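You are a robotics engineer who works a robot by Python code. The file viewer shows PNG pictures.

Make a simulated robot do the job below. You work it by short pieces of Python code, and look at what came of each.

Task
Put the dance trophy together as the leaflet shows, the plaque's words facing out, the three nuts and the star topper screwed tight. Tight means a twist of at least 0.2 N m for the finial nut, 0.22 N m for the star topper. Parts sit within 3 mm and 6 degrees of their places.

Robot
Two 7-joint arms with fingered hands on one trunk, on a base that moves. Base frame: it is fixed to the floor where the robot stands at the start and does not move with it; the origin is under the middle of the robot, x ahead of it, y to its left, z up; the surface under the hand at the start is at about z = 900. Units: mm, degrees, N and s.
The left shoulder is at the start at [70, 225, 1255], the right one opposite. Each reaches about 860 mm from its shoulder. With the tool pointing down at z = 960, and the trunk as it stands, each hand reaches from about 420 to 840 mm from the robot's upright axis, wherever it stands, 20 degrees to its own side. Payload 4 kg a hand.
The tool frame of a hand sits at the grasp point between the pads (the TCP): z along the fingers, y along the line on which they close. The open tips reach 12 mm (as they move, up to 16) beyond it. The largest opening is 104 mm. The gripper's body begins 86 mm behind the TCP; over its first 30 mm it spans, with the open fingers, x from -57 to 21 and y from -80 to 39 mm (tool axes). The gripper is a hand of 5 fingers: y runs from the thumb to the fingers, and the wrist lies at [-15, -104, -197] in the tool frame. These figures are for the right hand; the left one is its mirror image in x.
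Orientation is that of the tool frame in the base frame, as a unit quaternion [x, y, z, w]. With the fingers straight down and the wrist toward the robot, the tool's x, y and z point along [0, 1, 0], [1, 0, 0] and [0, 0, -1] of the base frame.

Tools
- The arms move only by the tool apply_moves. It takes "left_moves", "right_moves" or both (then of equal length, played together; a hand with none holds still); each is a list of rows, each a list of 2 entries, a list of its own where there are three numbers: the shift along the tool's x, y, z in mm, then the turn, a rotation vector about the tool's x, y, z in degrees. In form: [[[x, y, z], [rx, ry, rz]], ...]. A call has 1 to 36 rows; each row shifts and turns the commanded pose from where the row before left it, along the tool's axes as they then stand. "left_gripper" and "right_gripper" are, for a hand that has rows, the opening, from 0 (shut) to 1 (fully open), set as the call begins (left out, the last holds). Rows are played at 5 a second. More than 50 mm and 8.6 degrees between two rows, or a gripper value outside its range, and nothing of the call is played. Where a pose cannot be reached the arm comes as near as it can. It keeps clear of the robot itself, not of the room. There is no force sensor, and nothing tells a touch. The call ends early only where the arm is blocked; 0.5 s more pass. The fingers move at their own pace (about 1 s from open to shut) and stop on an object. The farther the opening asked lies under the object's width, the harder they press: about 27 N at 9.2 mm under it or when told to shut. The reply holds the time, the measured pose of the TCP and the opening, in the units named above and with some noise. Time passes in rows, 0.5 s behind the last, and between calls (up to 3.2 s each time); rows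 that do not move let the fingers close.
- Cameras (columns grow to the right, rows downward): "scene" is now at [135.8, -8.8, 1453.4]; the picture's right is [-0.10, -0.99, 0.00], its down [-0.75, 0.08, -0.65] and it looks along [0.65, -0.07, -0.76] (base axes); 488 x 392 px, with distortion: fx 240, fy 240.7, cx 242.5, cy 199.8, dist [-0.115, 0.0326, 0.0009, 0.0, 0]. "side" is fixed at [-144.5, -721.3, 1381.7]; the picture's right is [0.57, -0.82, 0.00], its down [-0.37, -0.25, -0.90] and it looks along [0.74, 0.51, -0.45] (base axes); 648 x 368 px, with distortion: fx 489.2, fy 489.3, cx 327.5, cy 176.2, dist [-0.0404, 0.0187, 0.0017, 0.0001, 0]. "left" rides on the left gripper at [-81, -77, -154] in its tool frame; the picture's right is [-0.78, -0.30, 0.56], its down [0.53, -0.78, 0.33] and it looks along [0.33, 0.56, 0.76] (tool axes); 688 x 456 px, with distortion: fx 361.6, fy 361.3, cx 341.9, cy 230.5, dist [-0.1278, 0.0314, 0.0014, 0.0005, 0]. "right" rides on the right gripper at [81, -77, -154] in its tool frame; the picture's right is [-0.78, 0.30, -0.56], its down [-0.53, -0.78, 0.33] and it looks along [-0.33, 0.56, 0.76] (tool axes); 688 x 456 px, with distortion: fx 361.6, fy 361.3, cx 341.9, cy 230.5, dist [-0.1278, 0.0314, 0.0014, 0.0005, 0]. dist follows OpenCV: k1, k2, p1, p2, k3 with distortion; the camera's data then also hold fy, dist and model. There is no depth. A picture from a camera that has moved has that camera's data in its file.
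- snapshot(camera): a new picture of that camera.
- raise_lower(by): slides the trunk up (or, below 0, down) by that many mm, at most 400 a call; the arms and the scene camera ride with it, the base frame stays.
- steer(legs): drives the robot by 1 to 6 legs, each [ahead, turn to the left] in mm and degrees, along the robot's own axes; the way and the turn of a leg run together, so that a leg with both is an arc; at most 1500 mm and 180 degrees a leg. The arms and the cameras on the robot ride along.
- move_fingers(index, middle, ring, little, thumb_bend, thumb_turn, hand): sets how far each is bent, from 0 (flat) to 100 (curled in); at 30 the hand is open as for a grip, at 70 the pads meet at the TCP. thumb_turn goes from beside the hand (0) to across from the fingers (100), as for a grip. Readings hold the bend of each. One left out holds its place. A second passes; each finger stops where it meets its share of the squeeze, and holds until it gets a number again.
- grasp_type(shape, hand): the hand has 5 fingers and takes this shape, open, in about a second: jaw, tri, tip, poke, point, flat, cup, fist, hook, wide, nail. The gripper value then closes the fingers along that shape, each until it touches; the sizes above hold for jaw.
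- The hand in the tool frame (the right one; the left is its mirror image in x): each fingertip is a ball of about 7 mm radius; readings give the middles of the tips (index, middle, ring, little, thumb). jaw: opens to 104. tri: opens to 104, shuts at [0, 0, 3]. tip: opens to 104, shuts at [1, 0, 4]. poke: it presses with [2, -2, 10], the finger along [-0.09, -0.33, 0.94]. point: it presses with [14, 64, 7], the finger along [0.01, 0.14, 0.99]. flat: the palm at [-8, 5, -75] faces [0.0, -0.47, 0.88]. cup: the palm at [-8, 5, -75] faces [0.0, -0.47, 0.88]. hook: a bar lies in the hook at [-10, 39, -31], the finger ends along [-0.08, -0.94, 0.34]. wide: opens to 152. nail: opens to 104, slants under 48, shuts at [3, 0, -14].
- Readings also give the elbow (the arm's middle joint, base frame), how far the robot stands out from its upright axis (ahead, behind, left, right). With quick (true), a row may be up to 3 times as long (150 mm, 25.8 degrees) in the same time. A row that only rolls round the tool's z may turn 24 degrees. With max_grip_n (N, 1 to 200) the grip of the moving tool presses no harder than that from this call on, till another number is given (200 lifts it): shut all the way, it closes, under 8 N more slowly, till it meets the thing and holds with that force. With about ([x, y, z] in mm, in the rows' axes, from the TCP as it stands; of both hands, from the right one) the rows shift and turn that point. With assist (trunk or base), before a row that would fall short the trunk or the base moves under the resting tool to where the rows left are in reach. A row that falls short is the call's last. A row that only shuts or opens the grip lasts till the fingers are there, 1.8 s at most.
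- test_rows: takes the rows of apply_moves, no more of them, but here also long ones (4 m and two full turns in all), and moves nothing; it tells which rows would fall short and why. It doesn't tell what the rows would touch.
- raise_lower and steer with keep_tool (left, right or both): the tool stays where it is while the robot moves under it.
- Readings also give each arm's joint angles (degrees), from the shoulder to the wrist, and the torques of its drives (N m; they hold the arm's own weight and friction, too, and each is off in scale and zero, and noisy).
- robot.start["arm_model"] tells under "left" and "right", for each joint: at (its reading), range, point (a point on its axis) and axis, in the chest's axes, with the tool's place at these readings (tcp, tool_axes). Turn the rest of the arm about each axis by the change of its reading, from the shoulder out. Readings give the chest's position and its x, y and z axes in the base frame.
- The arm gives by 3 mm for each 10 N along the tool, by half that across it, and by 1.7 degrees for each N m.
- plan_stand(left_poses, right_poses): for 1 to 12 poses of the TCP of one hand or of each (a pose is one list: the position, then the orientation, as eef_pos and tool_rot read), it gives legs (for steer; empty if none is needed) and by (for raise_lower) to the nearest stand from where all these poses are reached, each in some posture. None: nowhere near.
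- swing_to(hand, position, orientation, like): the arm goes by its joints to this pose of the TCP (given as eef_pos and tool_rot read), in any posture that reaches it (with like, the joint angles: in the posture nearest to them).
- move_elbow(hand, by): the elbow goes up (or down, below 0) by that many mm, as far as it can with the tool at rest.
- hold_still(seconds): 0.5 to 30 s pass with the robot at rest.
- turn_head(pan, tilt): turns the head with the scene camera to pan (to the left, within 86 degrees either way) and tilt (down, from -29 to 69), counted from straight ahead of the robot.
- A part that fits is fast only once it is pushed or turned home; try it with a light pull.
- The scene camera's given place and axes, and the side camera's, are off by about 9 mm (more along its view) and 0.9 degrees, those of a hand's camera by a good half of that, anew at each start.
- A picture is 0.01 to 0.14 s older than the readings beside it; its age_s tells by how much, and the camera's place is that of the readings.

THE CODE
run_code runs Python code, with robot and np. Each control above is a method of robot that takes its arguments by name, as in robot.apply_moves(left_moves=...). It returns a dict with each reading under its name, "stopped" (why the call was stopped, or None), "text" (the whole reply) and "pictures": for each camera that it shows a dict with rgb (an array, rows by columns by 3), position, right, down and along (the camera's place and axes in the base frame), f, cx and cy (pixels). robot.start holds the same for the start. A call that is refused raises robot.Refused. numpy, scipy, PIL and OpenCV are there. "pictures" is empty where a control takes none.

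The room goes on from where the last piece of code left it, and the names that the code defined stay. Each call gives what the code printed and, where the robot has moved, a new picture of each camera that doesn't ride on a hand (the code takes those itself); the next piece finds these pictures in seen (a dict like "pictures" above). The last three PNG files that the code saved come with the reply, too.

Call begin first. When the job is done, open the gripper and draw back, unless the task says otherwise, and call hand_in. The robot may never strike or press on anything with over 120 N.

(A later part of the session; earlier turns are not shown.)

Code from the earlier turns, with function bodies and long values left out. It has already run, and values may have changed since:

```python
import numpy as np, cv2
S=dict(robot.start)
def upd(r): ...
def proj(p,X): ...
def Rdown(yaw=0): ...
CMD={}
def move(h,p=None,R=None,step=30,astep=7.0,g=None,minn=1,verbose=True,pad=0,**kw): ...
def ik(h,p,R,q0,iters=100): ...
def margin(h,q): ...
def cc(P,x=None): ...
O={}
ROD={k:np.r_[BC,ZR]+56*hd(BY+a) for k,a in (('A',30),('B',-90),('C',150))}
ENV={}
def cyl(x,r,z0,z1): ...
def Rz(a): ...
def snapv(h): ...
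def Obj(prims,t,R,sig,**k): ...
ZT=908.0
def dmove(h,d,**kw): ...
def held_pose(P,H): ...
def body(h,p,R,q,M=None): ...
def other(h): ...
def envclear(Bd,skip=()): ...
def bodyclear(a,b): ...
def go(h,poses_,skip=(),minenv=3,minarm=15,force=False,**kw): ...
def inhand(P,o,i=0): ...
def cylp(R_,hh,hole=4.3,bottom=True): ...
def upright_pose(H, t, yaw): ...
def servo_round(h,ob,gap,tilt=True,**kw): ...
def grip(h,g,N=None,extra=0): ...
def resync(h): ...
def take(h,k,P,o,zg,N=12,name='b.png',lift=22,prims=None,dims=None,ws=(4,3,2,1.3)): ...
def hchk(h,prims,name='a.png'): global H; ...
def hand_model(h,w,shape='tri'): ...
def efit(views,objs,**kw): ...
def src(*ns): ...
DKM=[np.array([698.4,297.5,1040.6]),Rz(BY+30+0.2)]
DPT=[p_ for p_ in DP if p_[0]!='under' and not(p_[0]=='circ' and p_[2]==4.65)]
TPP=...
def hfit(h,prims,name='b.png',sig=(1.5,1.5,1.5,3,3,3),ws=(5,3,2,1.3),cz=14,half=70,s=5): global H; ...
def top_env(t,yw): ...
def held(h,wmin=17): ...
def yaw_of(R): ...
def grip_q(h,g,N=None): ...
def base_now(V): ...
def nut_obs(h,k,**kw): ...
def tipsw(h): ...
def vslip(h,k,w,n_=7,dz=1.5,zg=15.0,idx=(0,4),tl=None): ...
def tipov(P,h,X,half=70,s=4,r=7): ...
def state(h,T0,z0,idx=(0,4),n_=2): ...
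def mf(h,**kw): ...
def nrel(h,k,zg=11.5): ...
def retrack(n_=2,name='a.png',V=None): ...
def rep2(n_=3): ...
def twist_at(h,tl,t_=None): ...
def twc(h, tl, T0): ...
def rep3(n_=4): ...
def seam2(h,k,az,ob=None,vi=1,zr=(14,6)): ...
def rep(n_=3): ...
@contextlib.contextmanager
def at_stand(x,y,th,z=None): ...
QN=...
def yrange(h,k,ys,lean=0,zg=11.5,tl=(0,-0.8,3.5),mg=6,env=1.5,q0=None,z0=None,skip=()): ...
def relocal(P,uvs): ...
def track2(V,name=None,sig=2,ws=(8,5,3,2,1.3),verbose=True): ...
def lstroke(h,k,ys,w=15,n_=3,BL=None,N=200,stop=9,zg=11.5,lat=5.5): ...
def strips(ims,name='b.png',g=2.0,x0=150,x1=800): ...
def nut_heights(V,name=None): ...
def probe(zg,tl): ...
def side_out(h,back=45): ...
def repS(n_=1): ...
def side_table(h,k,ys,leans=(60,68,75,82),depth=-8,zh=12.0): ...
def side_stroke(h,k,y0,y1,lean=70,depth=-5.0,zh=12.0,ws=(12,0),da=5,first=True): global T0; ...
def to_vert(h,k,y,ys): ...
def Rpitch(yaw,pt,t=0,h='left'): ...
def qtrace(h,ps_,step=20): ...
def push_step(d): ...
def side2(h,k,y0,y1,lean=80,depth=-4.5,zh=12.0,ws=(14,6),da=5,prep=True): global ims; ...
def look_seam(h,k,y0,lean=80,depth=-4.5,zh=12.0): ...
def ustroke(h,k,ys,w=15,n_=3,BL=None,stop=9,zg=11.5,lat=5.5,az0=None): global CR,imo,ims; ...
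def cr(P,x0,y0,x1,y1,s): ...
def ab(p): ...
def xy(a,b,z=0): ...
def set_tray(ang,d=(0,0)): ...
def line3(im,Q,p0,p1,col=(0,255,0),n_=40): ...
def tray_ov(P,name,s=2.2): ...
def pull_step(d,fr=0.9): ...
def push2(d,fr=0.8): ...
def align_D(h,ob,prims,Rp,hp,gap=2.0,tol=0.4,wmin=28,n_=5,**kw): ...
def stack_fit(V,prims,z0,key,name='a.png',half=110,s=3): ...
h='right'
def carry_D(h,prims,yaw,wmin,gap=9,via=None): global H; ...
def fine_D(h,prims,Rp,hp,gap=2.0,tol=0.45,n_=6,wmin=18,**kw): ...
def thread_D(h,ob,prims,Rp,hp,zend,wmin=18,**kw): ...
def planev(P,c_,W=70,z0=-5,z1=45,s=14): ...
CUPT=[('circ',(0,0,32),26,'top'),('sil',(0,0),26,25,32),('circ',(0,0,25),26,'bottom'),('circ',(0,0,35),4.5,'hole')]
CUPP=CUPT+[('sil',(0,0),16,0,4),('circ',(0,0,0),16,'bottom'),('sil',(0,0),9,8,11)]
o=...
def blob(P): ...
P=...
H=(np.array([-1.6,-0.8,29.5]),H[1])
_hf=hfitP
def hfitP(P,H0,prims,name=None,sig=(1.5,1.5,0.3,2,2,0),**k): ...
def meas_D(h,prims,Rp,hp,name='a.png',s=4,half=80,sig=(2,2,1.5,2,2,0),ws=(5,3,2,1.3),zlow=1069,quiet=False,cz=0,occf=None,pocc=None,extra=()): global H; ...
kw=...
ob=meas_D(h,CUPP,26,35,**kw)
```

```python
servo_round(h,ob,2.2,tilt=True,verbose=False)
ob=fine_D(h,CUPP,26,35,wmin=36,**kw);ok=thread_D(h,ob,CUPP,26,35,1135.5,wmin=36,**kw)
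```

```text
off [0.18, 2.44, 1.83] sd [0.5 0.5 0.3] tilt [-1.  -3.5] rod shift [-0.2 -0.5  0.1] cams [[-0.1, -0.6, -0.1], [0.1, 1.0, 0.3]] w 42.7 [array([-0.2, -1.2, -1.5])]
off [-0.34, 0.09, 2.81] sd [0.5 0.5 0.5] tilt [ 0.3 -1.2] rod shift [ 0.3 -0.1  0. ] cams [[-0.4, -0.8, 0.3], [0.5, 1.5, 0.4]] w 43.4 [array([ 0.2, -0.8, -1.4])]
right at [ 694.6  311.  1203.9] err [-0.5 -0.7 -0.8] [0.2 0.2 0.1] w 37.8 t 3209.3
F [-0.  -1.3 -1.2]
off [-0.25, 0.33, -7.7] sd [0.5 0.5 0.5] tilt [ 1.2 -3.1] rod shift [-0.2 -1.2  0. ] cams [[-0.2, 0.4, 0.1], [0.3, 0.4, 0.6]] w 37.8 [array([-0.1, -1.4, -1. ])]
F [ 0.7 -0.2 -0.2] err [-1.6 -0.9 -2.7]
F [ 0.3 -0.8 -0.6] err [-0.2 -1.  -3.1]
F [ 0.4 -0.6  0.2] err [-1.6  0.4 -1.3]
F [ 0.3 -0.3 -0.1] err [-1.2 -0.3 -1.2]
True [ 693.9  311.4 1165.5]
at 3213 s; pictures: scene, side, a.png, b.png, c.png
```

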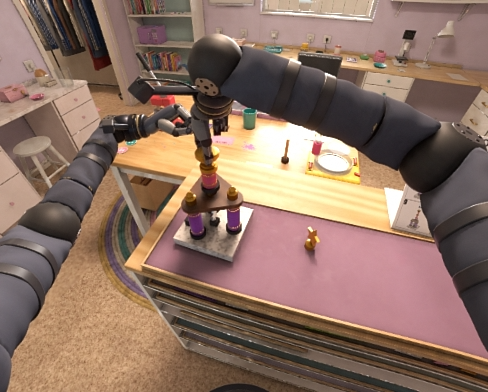

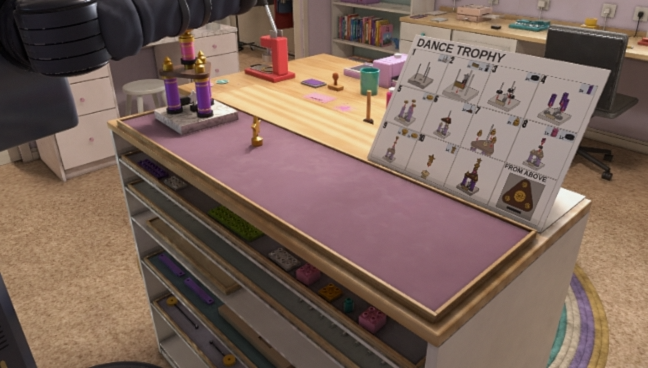

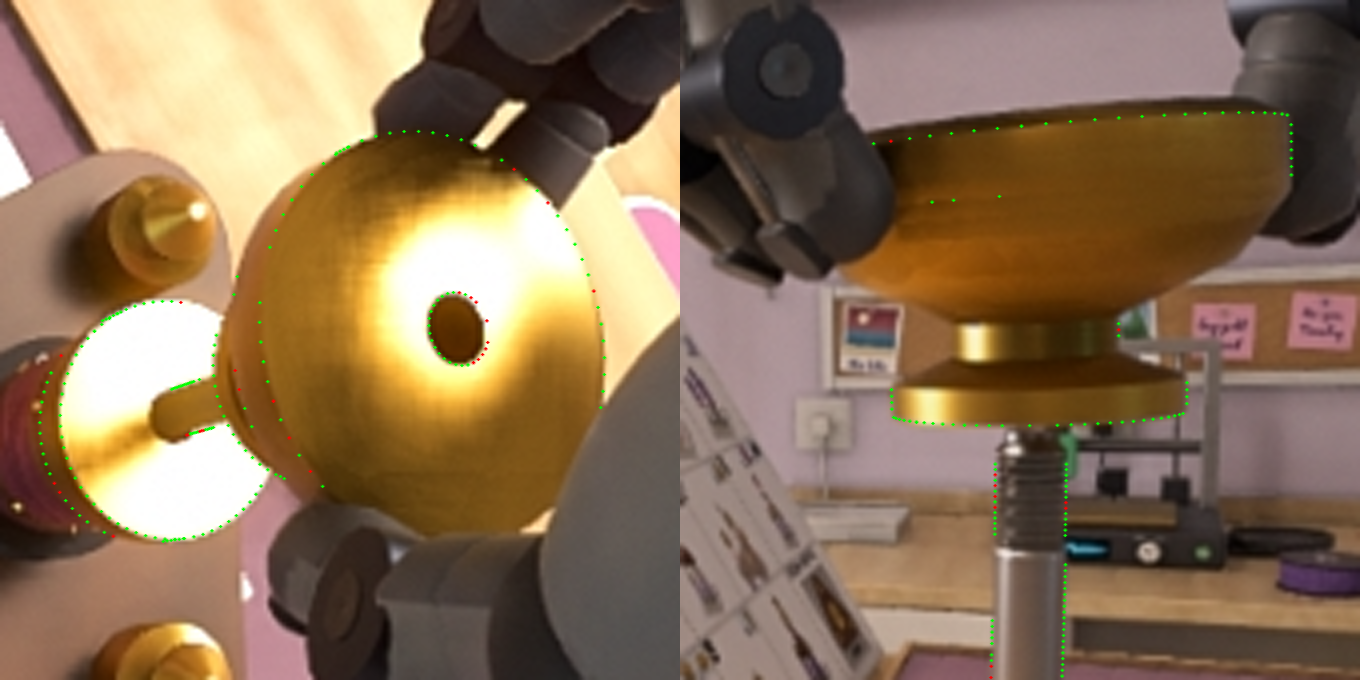

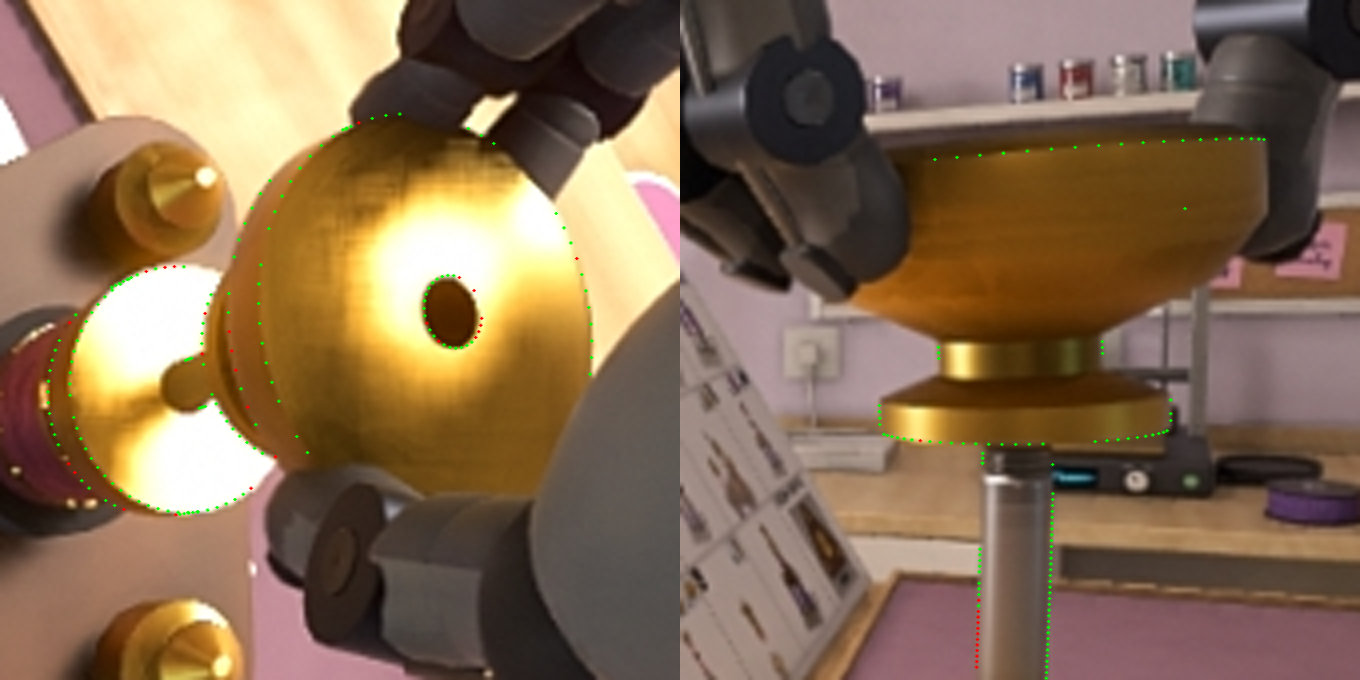

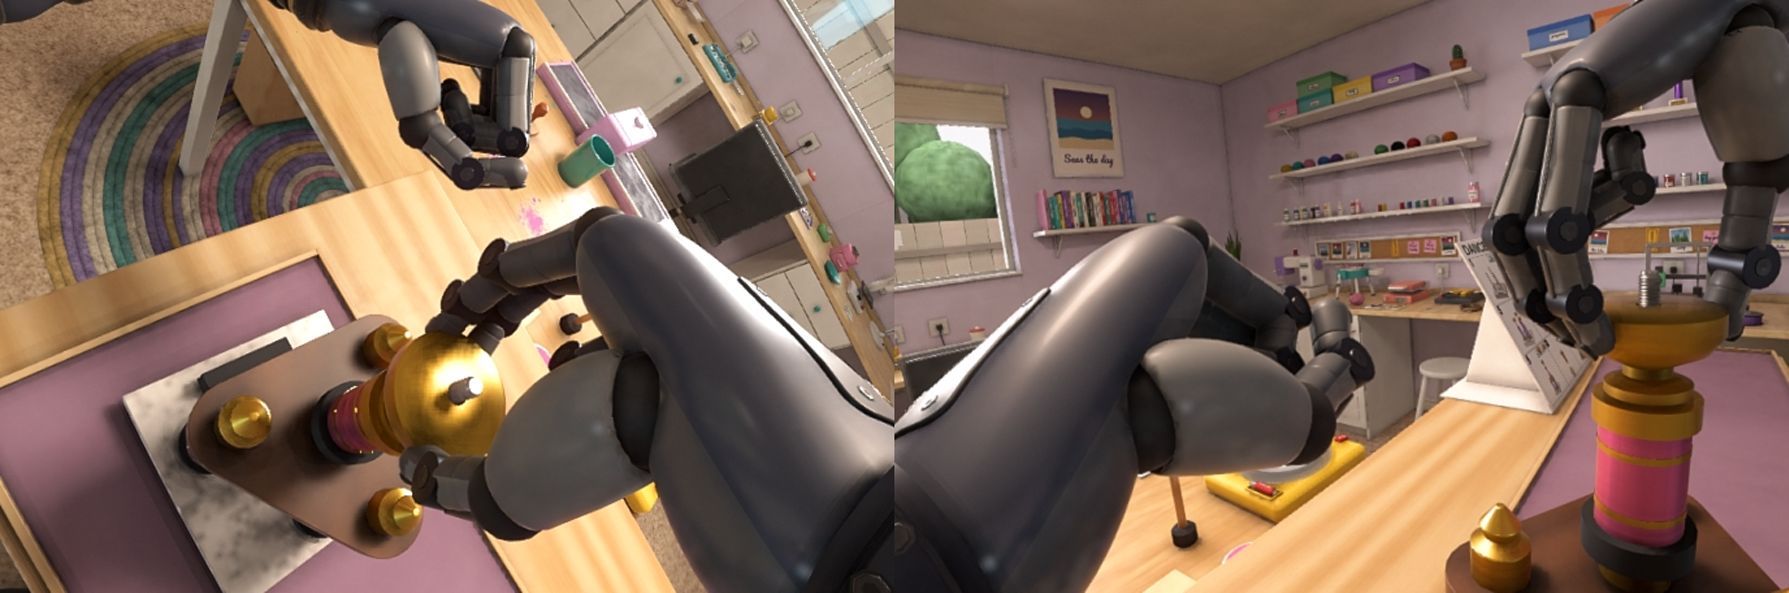

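```python
dmove(h,[0,0,-1],pad=1,verbose=False);grip_q(h,68/104,200);resync(h);move(h,np.r_[CMD[h][0][:2],1235],step=15,pad=1)
ENV['cupD']=[cyl(ROD['D'],26,1152,1170),cyl(ROD['D'],16,1134,1152)]
V=[snapv('right'),snapv('left')];t=np.r_[ROD['D'][:2],1134.5]
o=efit(V,[Obj(DPT[:-2],DKM[0],DKM[1],[1,1,0.1,0,0,0.7],self=['deck','rodD'],name='deck',step=2),Obj(CUPP,t,np.eye(3),[1,1,2,1.5,1.5,0],self=['cupD','rodD'],name='cup',step=1,occ=[cyl(t,25,t[2]+23,t[2]+31.5)]),Obj([('sil',(0,0),3.9,-10,-2.7),('circ',(0,0,0),3.1,'top')],ROD['D'],np.eye(3),[1,1,1.5,0,0,0],self=['rodD','cupD'],name='tip',step=0.5)],ws=(5,3,2,1.3),name='a.png',s=3,crop=(t+[0,0,15],110),camsig=(0.8,0.05))
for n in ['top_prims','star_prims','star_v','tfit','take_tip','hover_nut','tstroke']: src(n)
print([(x[0],)+tuple(np.round(np.array(y,float),1).tolist() if not isinstance(y,str) else y for y in x[1:3]) for x in TPP if x[0]!='seg'],len(TPP))
```

```text
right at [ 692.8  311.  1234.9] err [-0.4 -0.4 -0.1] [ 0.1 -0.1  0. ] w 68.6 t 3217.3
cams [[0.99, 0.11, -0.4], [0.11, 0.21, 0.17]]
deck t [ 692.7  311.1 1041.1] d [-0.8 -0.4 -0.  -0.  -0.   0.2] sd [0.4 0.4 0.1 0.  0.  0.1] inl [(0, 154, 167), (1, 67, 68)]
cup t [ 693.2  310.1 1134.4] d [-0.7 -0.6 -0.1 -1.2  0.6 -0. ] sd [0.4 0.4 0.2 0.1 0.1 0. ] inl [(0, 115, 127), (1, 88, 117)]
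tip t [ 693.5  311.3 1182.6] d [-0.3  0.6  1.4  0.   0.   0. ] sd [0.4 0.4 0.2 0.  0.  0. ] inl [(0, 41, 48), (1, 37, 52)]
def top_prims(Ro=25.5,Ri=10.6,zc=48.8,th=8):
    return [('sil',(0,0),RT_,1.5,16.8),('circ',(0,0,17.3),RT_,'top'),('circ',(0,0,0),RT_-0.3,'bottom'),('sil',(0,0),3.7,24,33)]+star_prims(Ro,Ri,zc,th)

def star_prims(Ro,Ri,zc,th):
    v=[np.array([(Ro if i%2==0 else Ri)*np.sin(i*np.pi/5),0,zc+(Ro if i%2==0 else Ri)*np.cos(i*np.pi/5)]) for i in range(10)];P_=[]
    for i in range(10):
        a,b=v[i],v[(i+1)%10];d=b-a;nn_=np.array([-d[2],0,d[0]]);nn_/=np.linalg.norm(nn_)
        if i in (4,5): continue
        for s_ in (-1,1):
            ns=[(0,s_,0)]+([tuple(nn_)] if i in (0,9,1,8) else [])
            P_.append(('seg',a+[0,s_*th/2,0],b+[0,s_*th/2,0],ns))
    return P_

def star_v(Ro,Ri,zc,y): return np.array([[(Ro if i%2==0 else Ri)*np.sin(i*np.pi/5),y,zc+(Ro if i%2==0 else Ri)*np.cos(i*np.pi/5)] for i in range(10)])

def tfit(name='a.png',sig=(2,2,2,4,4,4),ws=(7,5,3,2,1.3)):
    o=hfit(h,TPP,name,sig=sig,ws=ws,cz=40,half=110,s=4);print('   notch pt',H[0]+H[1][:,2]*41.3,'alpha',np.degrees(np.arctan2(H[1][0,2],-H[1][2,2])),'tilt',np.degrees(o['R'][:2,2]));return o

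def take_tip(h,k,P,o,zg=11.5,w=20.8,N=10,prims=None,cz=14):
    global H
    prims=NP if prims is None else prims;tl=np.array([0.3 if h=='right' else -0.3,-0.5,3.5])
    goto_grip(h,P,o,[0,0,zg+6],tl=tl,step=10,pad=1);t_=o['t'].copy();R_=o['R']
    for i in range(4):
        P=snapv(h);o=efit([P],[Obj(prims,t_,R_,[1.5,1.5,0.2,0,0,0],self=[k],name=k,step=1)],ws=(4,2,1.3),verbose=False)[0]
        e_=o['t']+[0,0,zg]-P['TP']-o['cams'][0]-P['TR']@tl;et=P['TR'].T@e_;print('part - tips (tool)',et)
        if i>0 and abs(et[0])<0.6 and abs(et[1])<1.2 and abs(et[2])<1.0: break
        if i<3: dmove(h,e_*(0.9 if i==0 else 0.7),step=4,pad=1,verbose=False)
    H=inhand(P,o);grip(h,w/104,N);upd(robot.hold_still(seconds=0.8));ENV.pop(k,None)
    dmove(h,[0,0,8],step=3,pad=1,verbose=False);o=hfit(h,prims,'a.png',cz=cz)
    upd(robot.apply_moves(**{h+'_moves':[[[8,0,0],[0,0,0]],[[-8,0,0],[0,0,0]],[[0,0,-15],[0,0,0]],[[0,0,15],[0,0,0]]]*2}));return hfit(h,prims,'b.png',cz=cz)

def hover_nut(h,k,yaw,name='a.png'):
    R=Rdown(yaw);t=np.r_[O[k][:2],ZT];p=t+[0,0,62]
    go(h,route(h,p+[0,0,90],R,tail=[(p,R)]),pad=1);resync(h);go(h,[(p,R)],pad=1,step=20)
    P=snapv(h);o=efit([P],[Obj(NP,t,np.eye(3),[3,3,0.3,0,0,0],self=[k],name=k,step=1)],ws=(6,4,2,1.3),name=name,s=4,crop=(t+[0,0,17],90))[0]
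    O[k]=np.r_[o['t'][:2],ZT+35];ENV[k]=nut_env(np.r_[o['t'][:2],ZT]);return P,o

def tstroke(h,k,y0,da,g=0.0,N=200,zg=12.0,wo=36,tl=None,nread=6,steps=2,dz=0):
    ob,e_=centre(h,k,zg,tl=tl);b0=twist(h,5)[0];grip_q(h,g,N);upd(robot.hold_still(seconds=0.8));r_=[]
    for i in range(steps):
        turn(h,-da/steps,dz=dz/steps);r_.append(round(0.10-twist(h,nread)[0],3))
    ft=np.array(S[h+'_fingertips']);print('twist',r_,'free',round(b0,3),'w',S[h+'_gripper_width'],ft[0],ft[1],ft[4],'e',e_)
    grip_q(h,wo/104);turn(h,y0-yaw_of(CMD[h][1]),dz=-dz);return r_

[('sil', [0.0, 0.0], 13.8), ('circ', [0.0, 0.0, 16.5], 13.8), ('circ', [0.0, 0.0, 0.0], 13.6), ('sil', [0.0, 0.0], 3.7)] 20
at 3217 s; pictures: scene, side, a.png
```

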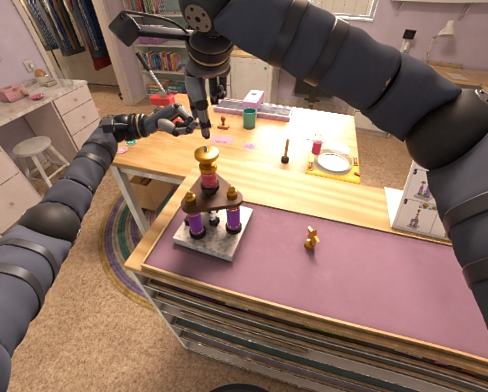

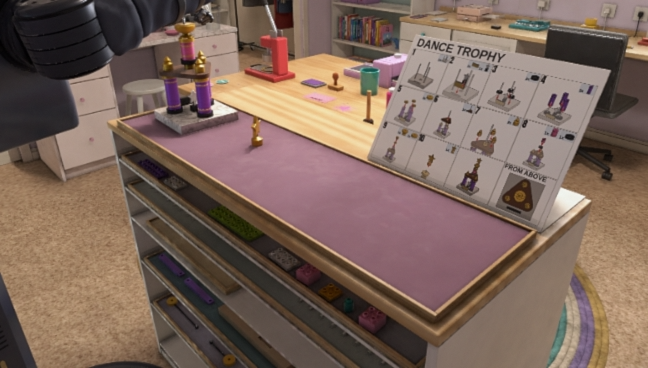

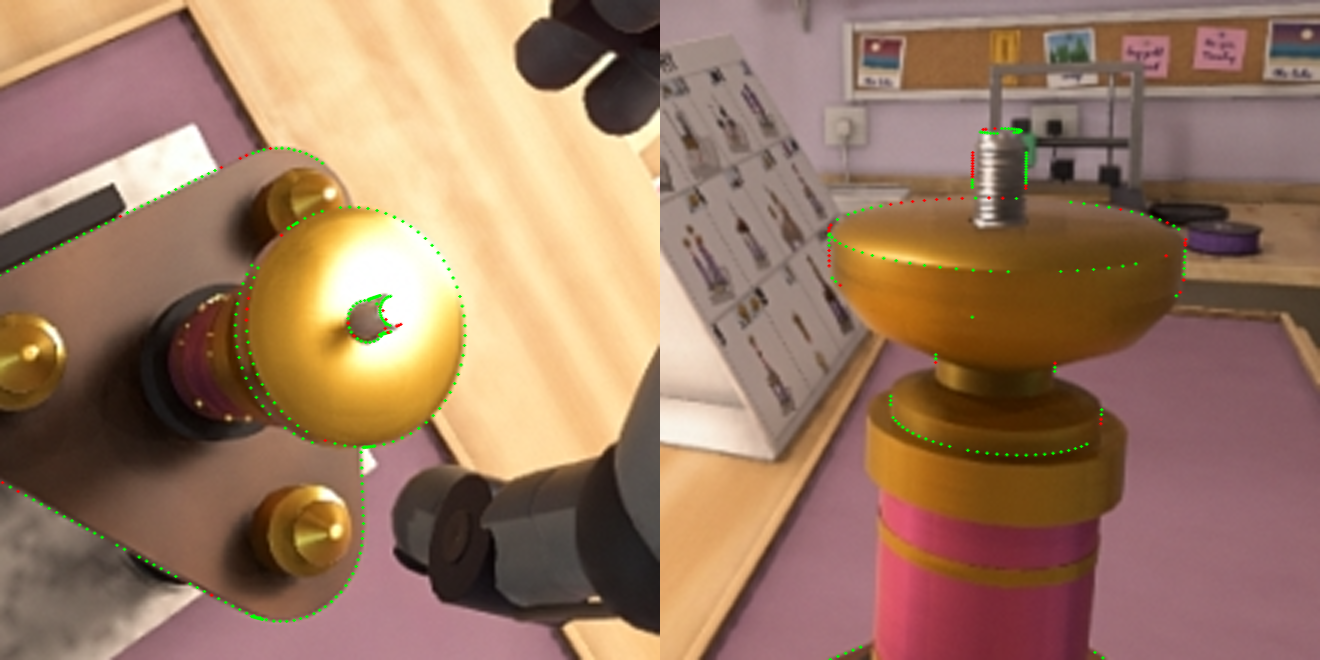

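```python
ROD['D']=np.array([693.4,311.0,1182.0]);OBL=body('left',*CMD['left'],S['left_joint angles']);Mt=hand_model('right',30,'tri')
for nm,pp_ in (('pick',np.r_[O['top'][:2],962]),('rod',ROD['D']+[0,0,45])):
  for rng in (range(20,171,15),range(20,-101,-15)):
    q=np.array(S['right_joint angles'])
    for y in rng:
        q,ok=ik('right',pp_,Rdown(y),q,80);Bd=body('right',pp_,Rdown(y),q,Mt)
        print(nm,y,ok,round(margin('right',q).min()),q,round(envclear(Bd,('top','rodD'))[0]),round(bodyclear(Bd,OBL)))
```

```text
pick 20 True 27 [ 70.1  51.8 -83.6 117.1  46.  -62.6  53.2] 42 321
pick 35 True 30 [ 72.2  54.  -85.4 113.9  57.5 -52.6  32.6] 42 319
pick 50 True 35 [ 74.6  54.4 -87.3 109.1  73.6 -46.9   7.7] 42 319
pick 65 True 41 [ 75.5  53.1 -87.4 103.3  90.8 -47.7 -18.9] 42 320
pick 80 True 47 [ 75.1  50.3 -85.6  96.6 103.6 -54.2 -42. ] 42 318
pick 95 True 51 [ 74.9  46.5 -84.1  89.6 111.4 -63.5 -60.4] 42 310
pick 110 True 41 [ 75.3  41.9 -83.5  82.6 115.4 -73.7 -75.8] 42 303
pick 125 True 31 [ 76.2  36.9 -83.8  76.  117.  -83.6 -89.4] 42 299
pick 140 True 22 [  77.3   32.   -84.8   70.2  116.6  -92.7 -102.1] 42 298
pick 155 True 14 [  78.5   27.3  -86.4   65.7  114.7 -100.6 -114.6] 42 291
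pick 170 True 8 [  79.7   23.4  -88.3   63.   111.6 -107.  -126.9] 42 265
pick 20 True 27 [ 70.1  51.8 -83.6 117.1  46.  -62.6  53.2] 42 321
pick 5 True 26 [ 69.   48.2 -82.8 118.5  39.2 -74.4  70.1] 42 305
pick -10 True 26 [ 68.2  43.6 -82.1 118.   35.9 -86.8  84.4] 42 274
pick -25 True 16 [ 67.5  38.4 -81.1 115.5  35.2 -98.5  97. ] 42 245
pick -40 True 6 [  66.5   33.3  -79.4  111.4   36.  -109.   108.6] 42 221
pick -55 True 0 [  70.6   29.2  -83.2  106.    42.9 -114.8  123.7] 42 205
pick -70 True 1 [  79.4   25.7  -93.    99.7   57.1 -114.3  141.6] 42 199
pick -85 True 0 [  82.9   22.3  -96.8   92.8   67.8 -114.8  154.8] 42 206
pick -100 True 0 [  84.9   19.6  -99.2   85.7   77.6 -114.9  166.3] 42 201
rod 20 True 26 [100.8   2.8 -72.7  79.9  66.4 -89.   55.4] 46 85
rod 35 True 28 [ 98.7   5.2 -70.3  79.9  71.1 -83.2  39.3] 46 83
rod 50 True 29 [ 96.7   6.2 -67.6  77.3  77.7 -79.6  21.5] 46 85
rod 65 True 29 [ 95.1   5.6 -64.8  72.3  85.4 -79.    2.4] 46 89
rod 80 True 26 [ 94.3   3.3 -62.2  64.9  92.8 -81.8 -17. ] 46 95
rod 95 True 22 [ 94.6  -0.6 -60.1  54.9  99.1 -87.5 -36. ] 46 100
rod 110 True 17 [ 96.7  -6.4 -58.8  41.5 103.6 -95.6 -55.1] 46 105
rod 125 True 6 [ 102.4  -16.7  -58.8   17.5  105.6 -106.   -78.8] 46 110
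rod 140 False 2 [ 100.7  -15.2  -56.5   22.   104.2 -112.7  -87.6] 46 104
rod 155 False 2 [ 102.   -14.8  -62.3   22.   108.5 -113.2  -99.8] 46 99
rod 170 False 3 [ 104.6  -14.2  -71.6   22.   115.5 -112.4 -113.2] 46 95
rod 20 True 26 [100.8   2.8 -72.7  79.9  66.4 -89.   55.4] 46 85
rod 5 True 19 [102.9  -0.8 -75.   77.5  63.7 -95.9  69.5] 46 86
rod -10 True 12 [ 104.5   -5.2  -76.7   72.7   62.5 -103.2   81.7] 46 88
rod -25 True 5 [ 105.7  -10.3  -77.9   65.5   62.2 -110.1   92.4] 46 93
rod -40 True 0 [ 107.9  -15.7  -80.9   55.7   65.  -115.   102.1] 46 97
rod -55 True 0 [ 114.   -22.   -93.    42.6   79.3 -115.   111. ] 46 103
rod -70 False 0 [ 117.5  -23.  -102.1   40.    93.1 -115.   123.4] 46 108
rod -85 False 0 [ 119.8  -23.  -109.1   38.9  105.7 -115.   136.2] 46 107
rod -100 False 0 [ 121.2  -23.  -115.2   37.3  117.9 -115.   149. ] 46 102
at 3217 s; pictures: none, as the robot has not moved
```

```python
for z in (1330,1400):
 with at_stand(138.5,197.8,0.6,z):
  for nm,pp_ in (('rod',ROD['D']+[0,0,42]),('pick',np.r_[O['top'][:2],962])):
   for rng in (range(20,171,15),range(20,-101,-15)) if nm=='rod' else (range(20,131,15),):
    q=QN['right'].copy();row=[]
    for y in rng:
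        q,ok=ik('right',pp_,Rdown(y),q,80);row.append((y,int(ok),round(margin('right',q).min()),round(q[5])))
    print(z,nm,row)
```

```text
1330 rod [(20, 1, 30, -74), (35, 1, 33, -67), (50, 1, 35, -62), (65, 1, 34, -62), (80, 1, 33, -66), (95, 1, 29, -74), (110, 1, 23, -83), (125, 1, 16, -95), (140, 0, 3, -108), (155, 0, 4, -111), (170, 0, 4, -111)]
1330 rod [(20, 1, 30, -74), (5, 1, 26, -82), (-10, 1, 21, -90), (-25, 1, 16, -98), (-40, 1, 10, -105), (-55, 1, 4, -111), (-70, 0, 0, -115), (-85, 0, 0, -115), (-100, 0, 0, -115)]
1330 pick [(20, 1, 33, -46), (35, 1, 28, -32), (50, 1, 14, -16), (65, 1, 23, -22), (80, 1, 34, -36), (95, 1, 39, -48), (110, 1, 37, -60), (125, 1, 36, -71)]
1400 rod [(20, 1, 30, -70), (35, 1, 33, -61), (50, 1, 35, -55), (65, 1, 35, -54), (80, 1, 34, -58), (95, 1, 30, -66), (110, 1, 25, -77), (125, 1, 18, -88), (140, 1, 6, -102), (155, 0, 7, -108), (170, 0, 4, -111)]
1400 rod [(20, 1, 30, -70), (5, 1, 26, -79), (-10, 1, 21, -88), (-25, 1, 16, -96), (-40, 1, 11, -103), (-55, 1, 5, -109), (-70, 0, 0, -115), (-85, 0, 0, -115), (-100, 0, 0, -115)]
1400 pick [(20, 1, 31, -41), (35, 1, 24, -26), (50, 1, 10, -9), (65, 1, 0, 8), (80, 1, 4, 21), (95, 1, 6, 35), (110, 1, 7, 47), (125, 1, 8, 59)]
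at 3217 s; pictures: none, as the robot has not moved
```

```python
grip_q(h,36/104,200);resync(h);R=Rdown(112)
go(h,[(np.array([680,170,1235.]),Rdown(40)),(np.r_[O['top'][:2],1100],Rdown(95)),(np.r_[O['top'][:2],1005],R)],pad=1);resync(h)
P=snapv(h);t=np.r_[O['top'][:2],ZT]
o=efit([P],[Obj(TPP,t,Rz(22.6),[3,3,0.3,0,0,4],self=['top'],name='top',step=0.9)],ws=(8,6,4,2,1.3),name='a.png',s=4,crop=(t+[0,0,40],110))[0]
```

```text
path (19.6, 'top') 97 right at [ 659.6   48.4 1004.2] err [ 1.3  0.1 -0.8] [ 0.  -0.1  0.3] w 36.3 t 3223.8
cams [[0.07, -0.03, 0.34]]
top t [655.7  49.3 907.9] d [-2.6  1.  -0.1  0.   0.   0.5] sd [0.5 0.5 0.3 0.  0.  0.1] inl [(0, 286, 318)]
at 3224 s; pictures: scene, side, a.png
```

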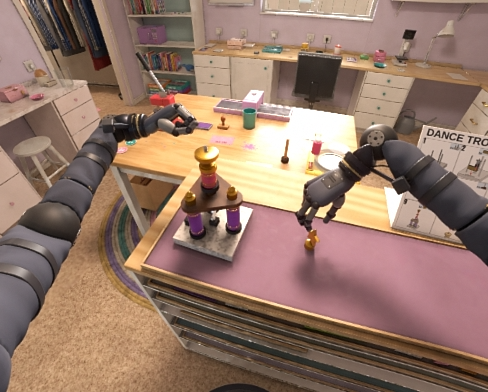

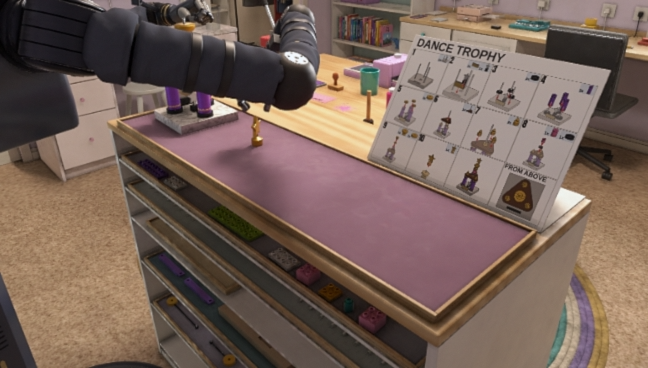

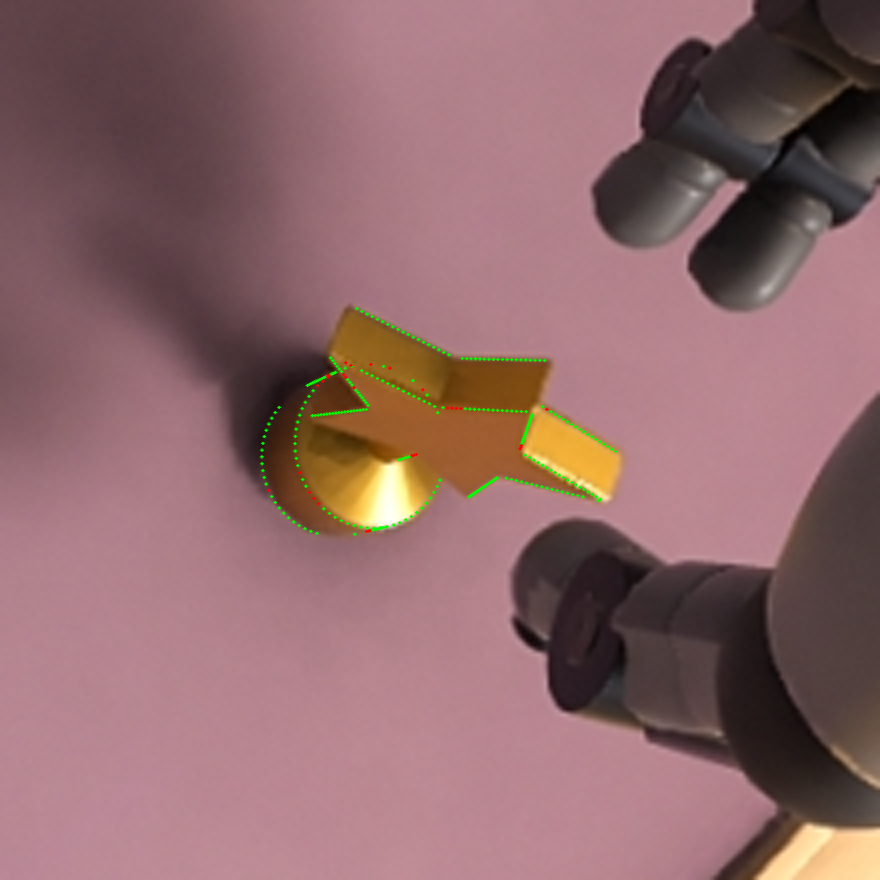

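```python
TPp=o['t'].copy();TPy=23.1;O['top']=TPp+[0,0,74];ENV['top']=top_env(TPp,TPy)
R=Rdown(TPy+90);tl=np.array([0,-0.6,3.8]);move(h,TPp+[0,0,97],R,pad=1);move(h,TPp+[0,0,62]-R@tl,R,step=10,pad=1)
for i in range(4):
    P=snapv(h);o=efit([P],[Obj(TPP,TPp,Rz(TPy),[1.5,1.5,0.2,0,0,1],self=['top'],name='top',step=0.9)],ws=(4,2,1.3),verbose=False)[0]
    e_=o['t']+[0,0,50]-P['TP']-o['cams'][0]-P['TR']@tl;et=P['TR'].T@e_;print('part - tips (tool)',et)
    if i>0 and abs(et[0])<0.8 and abs(et[1])<0.6 and abs(et[2])<1.0: break
    if i<3: dmove(h,e_*(0.9 if i==0 else 0.7),step=4,pad=1,verbose=False)
H=inhand(P,o)
grip(h,16/104,8);o=hfit(h,TPP,'a.png',sig=(1,1,0.5,2,2,2),cz=40,half=110,s=4);print(np.degrees(o['R'][:2,2]),S['right_fingertips'])
```

```text
right at [ 656.1   50.  1003.2] err [ 0.4  0.7 -1.7] [ 0.1 -0.1  0.1] w 36.3 t 3224.3
right at [656.   49.9 971.4] err [ 0.5  0.  -2.3] [ 0.1 -0.1  0.1] w 36.3 t 3225.7
part - tips (tool) [ 0.1  0.9 10.8]
part - tips (tool) [ 0.1 -0.2  1.6]
part - tips (tool) [ 0.4  0.2 -0. ]
right w 17.0 [8.2, 10.9, 3.7] [-8.7, 11.7, 1.9] [0.8, -10.1, 1.1] None
t 3228.6 grip pt [-0.1 -0.7 42.9] axis [ 0.   0.1 -1. ] at [657.   50.5 907.9] w 17.0 [8.2, 10.9, 3.7] [-8.7, 11.7, 1.9] [0.8, -10.1, 1.1]
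[-2.   2.2] [[8.2, 10.9, 3.7], [-8.7, 11.7, 1.9], [-25.4, -6.9, -58.5], [-36.1, -7.8, -64.0], [0.8, -10.1, 1.1]]
at 3229 s; pictures: scene, side, a.png
```

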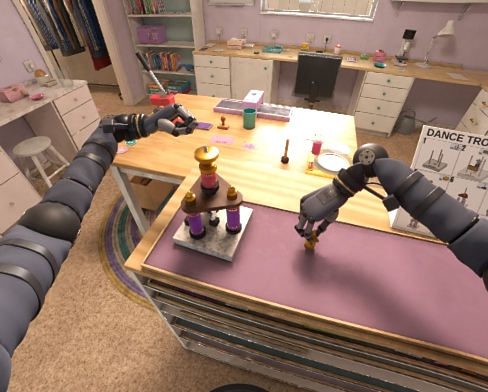

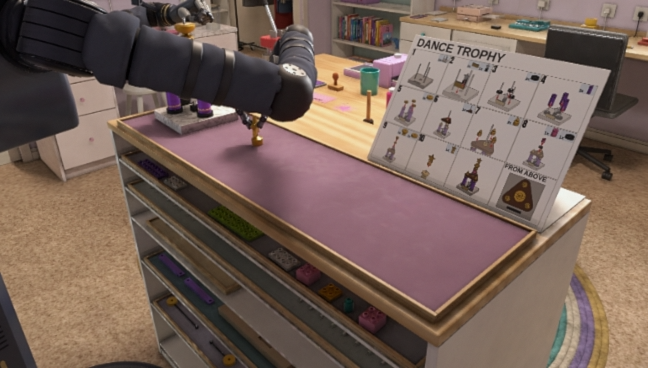

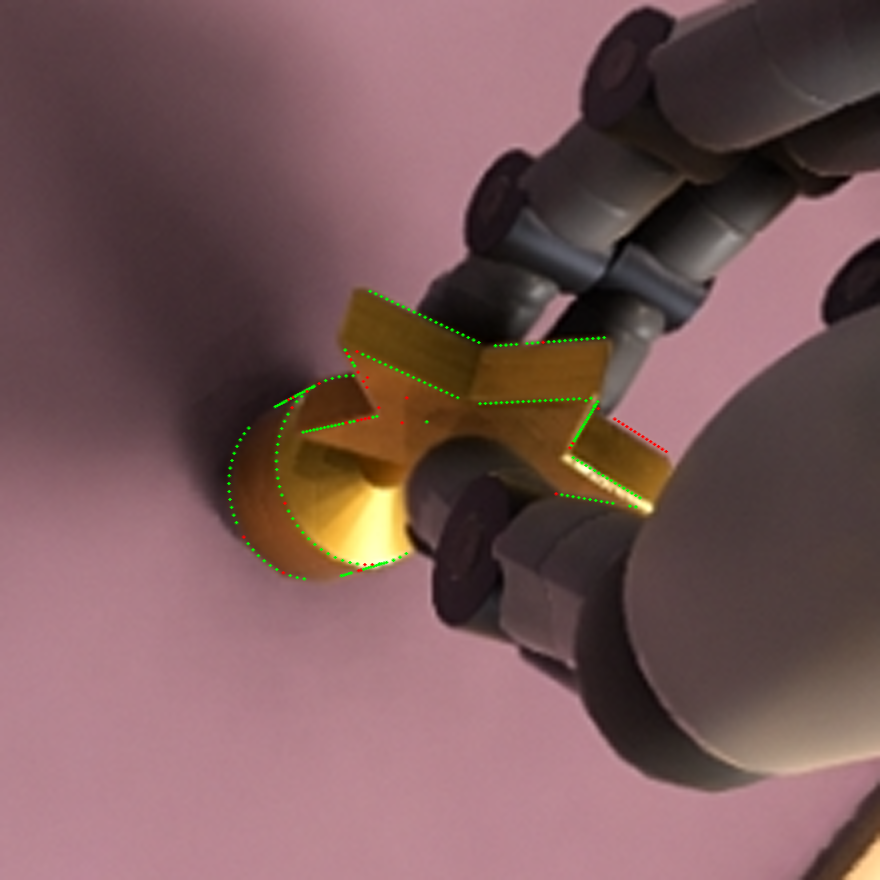

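```python
upd(robot.hold_still(seconds=0.8));o=hfit(h,TPP,None,sig=(1,1,0.5,2,2,2),cz=40);print(np.degrees(o['R'][:2,2]),S['right_bend'])
grip(h,3/104,10);upd(robot.hold_still(seconds=0.8));o=hfit(h,TPP,'a.png',sig=(1,1,0.5,3,3,2),cz=40,half=110,s=4);print(np.degrees(o['R'][:2,2]),S['right_bend'])
```

```text
t 3229.5 grip pt [-0.2 -1.6 42.8] axis [ 0. -0. -1.] at [657.2  50.2 907.9] w 15.5 [7.9, 15.1, 4.0] [-8.6, 15.2, 4.0] [0.4, -16.4, 2.7]
[-0.7 -0.4] [64.0, 64.0, 95.0, 96.0, 64.0, 100.0]
right w 6.5 [9.1, 8.8, 3.2] [-8.0, 10.4, 4.6] [0.6, -9.5, 2.4] None
t 3231.4 grip pt [-0.6 -1.8 42.5] axis [ 0.  0. -1.] at [657.9  49.7 908.2] w 6.6 [9.1, 8.8, 3.2] [-9.0, 9.4, 3.6] [0.6, -9.5, 2.4]
[-2.   1.8] [68.0, 69.0, 100.0, 100.0, 67.0, 100.0]
at 3231 s; pictures: scene, side, a.png
```

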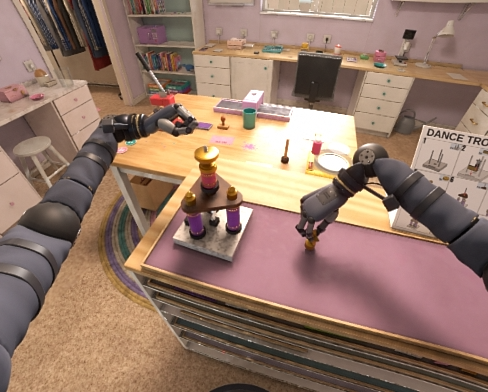

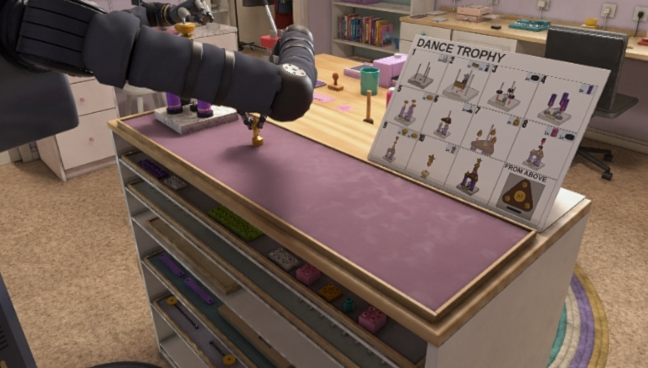

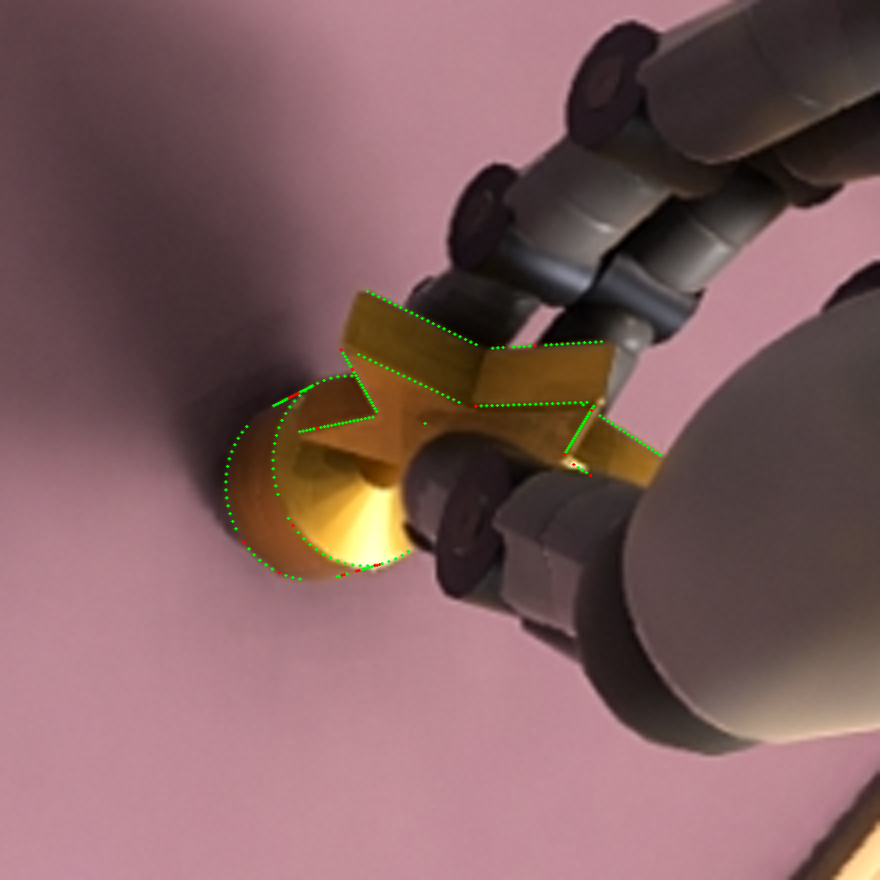

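```python
ENV.pop('top',None);dmove(h,[0,0,8],step=3,pad=1,verbose=False)
def tchk(name='a.png'):
    o=hfit(h,TPP,name,sig=(1.5,1.5,0.5,4,4,3),ws=(7,5,3,2,1.3),cz=40,half=110,s=4);print('   H',H[0],'tilt',np.degrees(o['R'][:2,2]),'star z at tips',H[0][2]-3.3);return o
o=tchk('a.png')
for i in range(2):
    upd(robot.apply_moves(right_moves=[[[8,0,0],[0,0,0]],[[-8,0,0],[0,0,0]],[[0,8,-12],[0,0,0]],[[0,-8,12],[0,0,0]]]*2));o=tchk('b.png')
```

```text
t 3232.3 grip pt [-0.5 -1.9 42.3] axis [ 0.  0. -1.] at [657.8  49.2 916.8] w 6.6 [9.1, 8.8, 3.2] [-9.0, 9.4, 3.6] [0.6, -9.5, 2.4]
   H [-0.7 -2.4 52.6] tilt [-2.1  1.7] star z at tips 49.31978593359071
t 3234.4 grip pt [-0.5 -2.  42.2] axis [ 0.  0. -1.] at [658.2  49.5 915.7] w 6.6 [9.1, 8.8, 3.2] [-9.0, 9.4, 3.6] [0.6, -9.5, 2.4]
   H [-0.7 -2.4 52.5] tilt [-2.   1.7] star z at tips 49.17815610998939
t 3236.4 grip pt [-0.5 -1.9 42.2] axis [ 0.  0. -1.] at [659.1  48.2 916.9] w 6.6 [9.1, 8.8, 3.2] [-9.0, 9.4, 3.6] [0.6, -9.5, 2.4]
   H [-0.7 -2.4 52.4] tilt [-2.1  1.6] star z at tips 49.14078085967238
at 3236 s; pictures: scene, side, a.png, b.png
```

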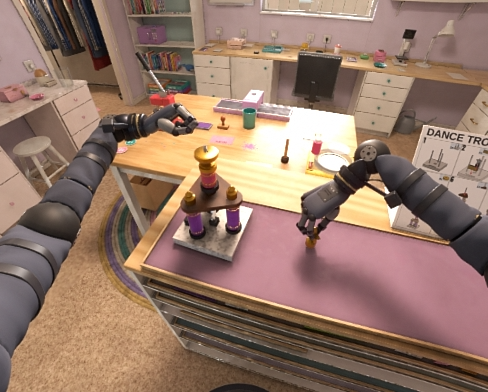

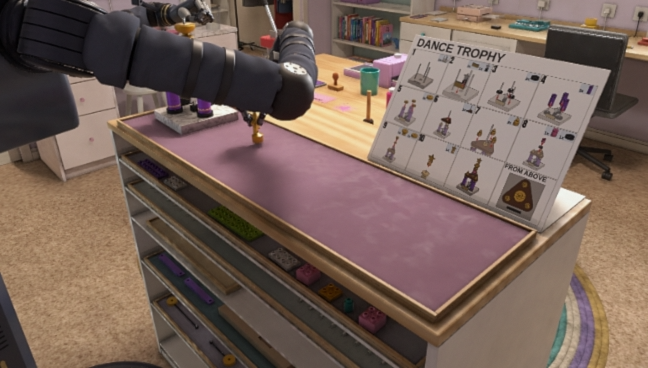

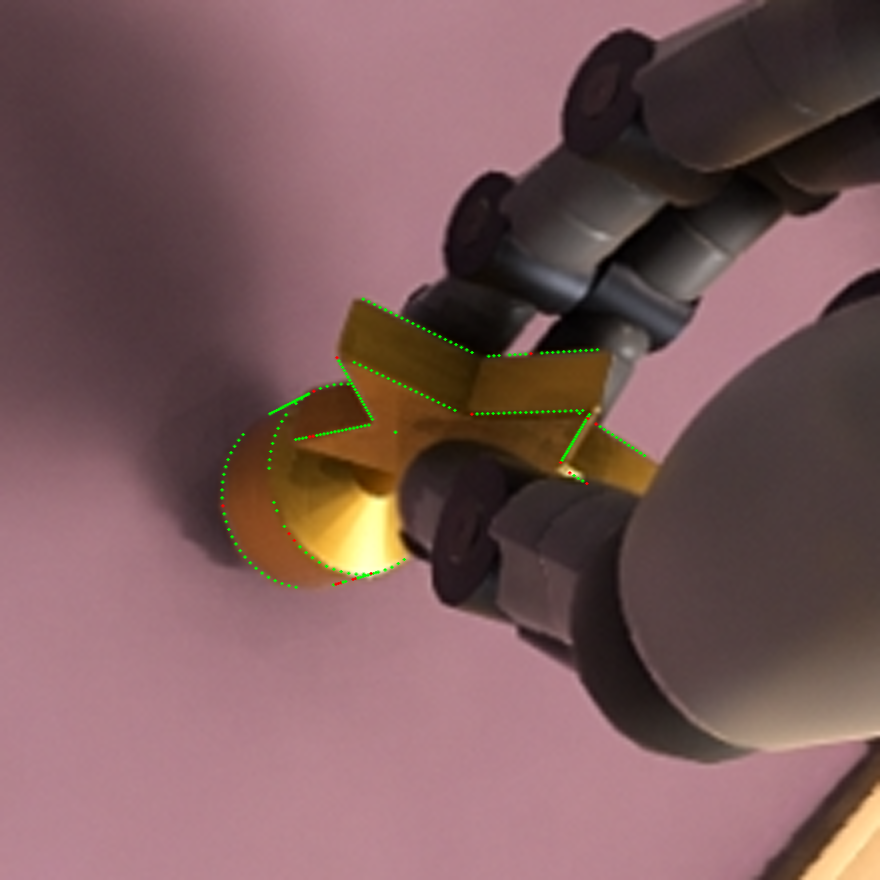

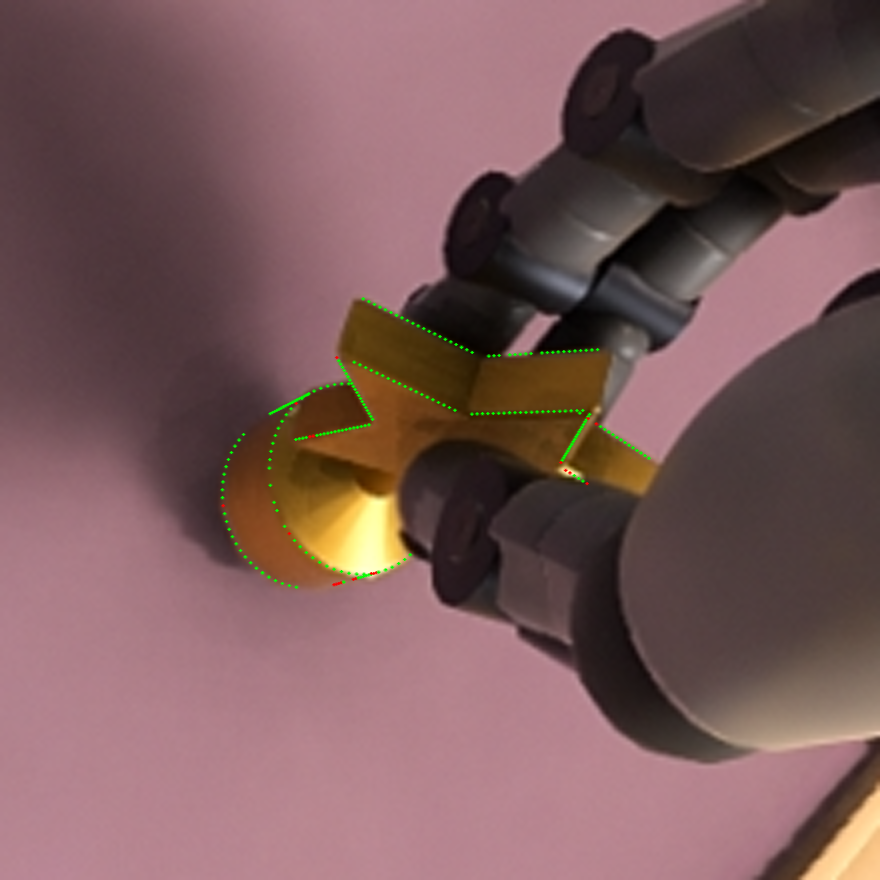

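```python
ZC=1169.4
def meas_T(h,name='a.png',s=4,half=100,sig=(2,2,1.5,2,2,2),ws=(5,3,2,1.3),cz=20,quiet=False,pose0=None,two=True):
    global H
    P=snapv(h);V=[P,snapv(other(h))];tip=ROD['D'];t,R=held_pose(P,H) if pose0 is None else pose0
    occ=[cyl(t,14.2,t[2],t[2]+19),('b',t[:2].copy(),(yaw_of(R)-90 if False else np.degrees(np.arctan2(R[1,0],R[0,0])),22,4.5),t[2]+28,t[2]+62)];zt=t[2]-0.5-tip[2];zc=ZC-tip[2]
    rp=[('circ',(0,0,zc-3),26,'top'),('sil',(0,0),26,zc-10,zc-3)]
    if zt>zc+4: rp.append(('sil',(0,0),3.9,zc+1,min(zt,-2.7)))
    if zt>0.5: rp.append(('circ',(0,0,0),3.1,'top'))
    objs=[Obj(rp,tip,np.eye(3),[1.0,1.0,0.3,0.1,0.1,0],name='rod',step=0.9,occ=occ,self=['rodD','cupD','topD']),Obj(TPP,t,R,sig,name='part',step=0.9,self=['rodD','topD'])]
    o=efit(V,objs,ws=ws,name=name,s=s,crop=(t+[0,0,cz],half),camsig=(0.8,0.05),verbose=False)
    ob=o[1];rod=o[0]['t'];ob['off']=ob['t']-rod;ob['rod']=rod;ob['views']=V;ob['P']=P;ob['head']=np.degrees(np.arctan2(ob['R'][1,0],ob['R'][0,0]));ob['gap']=ob['off'][2]+tip[2]-ZC
    if not quiet: print('off',np.round(ob['off'],2).tolist(),'gap',round(ob['gap'],2),'head',round(ob['head'],1),'tilt',np.degrees(ob['R'][:2,2]),'rod shift',(rod-tip),'cams',np.round(ob['cams'],1).tolist(),'w',S[h+'_gripper_width'])
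    H=inhand(P,ob);return ob
p0,R0=CMD[h];go(h,[(p0+[0,0,110],R0)],step=18,minenv=5);o=tchk(None)
p,R=upright_pose(H,ROD['D']+[0,0,9],80)
go(h,[(np.array([670,170,p[2]+5]),R),(p+[0,-40,12],R),(p+[0,0,10],R)],step=20,astep=6,pad=1);held(h,3);resync(h);resync('left');go(h,[(p,R)],step=8,pad=1)
ob=meas_T(h)
```

```text
path (73.3, 'mat') 275 right at [ 655.1   50.3 1081.1] err [ 0.  -0.2  0.3] [ 0.1 -0.1  0.1] w 7.2 t 3238.2
t 3238.2 grip pt [ 0.1 -1.7 42.3] axis [ 0.  0. -1.] at [ 656.1   48.9 1028.3] w 7.2 [8.3, 9.1, 3.5] [-9.0, 9.4, 3.6] [0.6, -9.5, 2.4]
   H [ 0.1 -2.2 52.6] tilt [-1.   1.9] star z at tips 49.25939864220048
path (59.9, 'rodD') 114 right at [ 695.3  310.8 1252.9] err [ 1.8 -0.2 -0.7] [ 0.1 -0.2 -0.1] w 7.1 t 3244.0
path (49.9, 'rodD') 107 right at [ 693.9  310.5 1242.6] err [ 0.4 -0.5 -1. ] [ 0.1 -0.1 -0.1] w 7.1 t 3244.7
off [-0.68, 0.35, 10.81] gap 23.41 head -8.7 tilt [-0.7 -0.6] rod shift [ 0.2 -0.8 -0.3] cams [[-0.5, -0.5, 0.8], [0.4, 1.1, 0.7]] w 7.1
at 3245 s; pictures: scene, side, a.png
```

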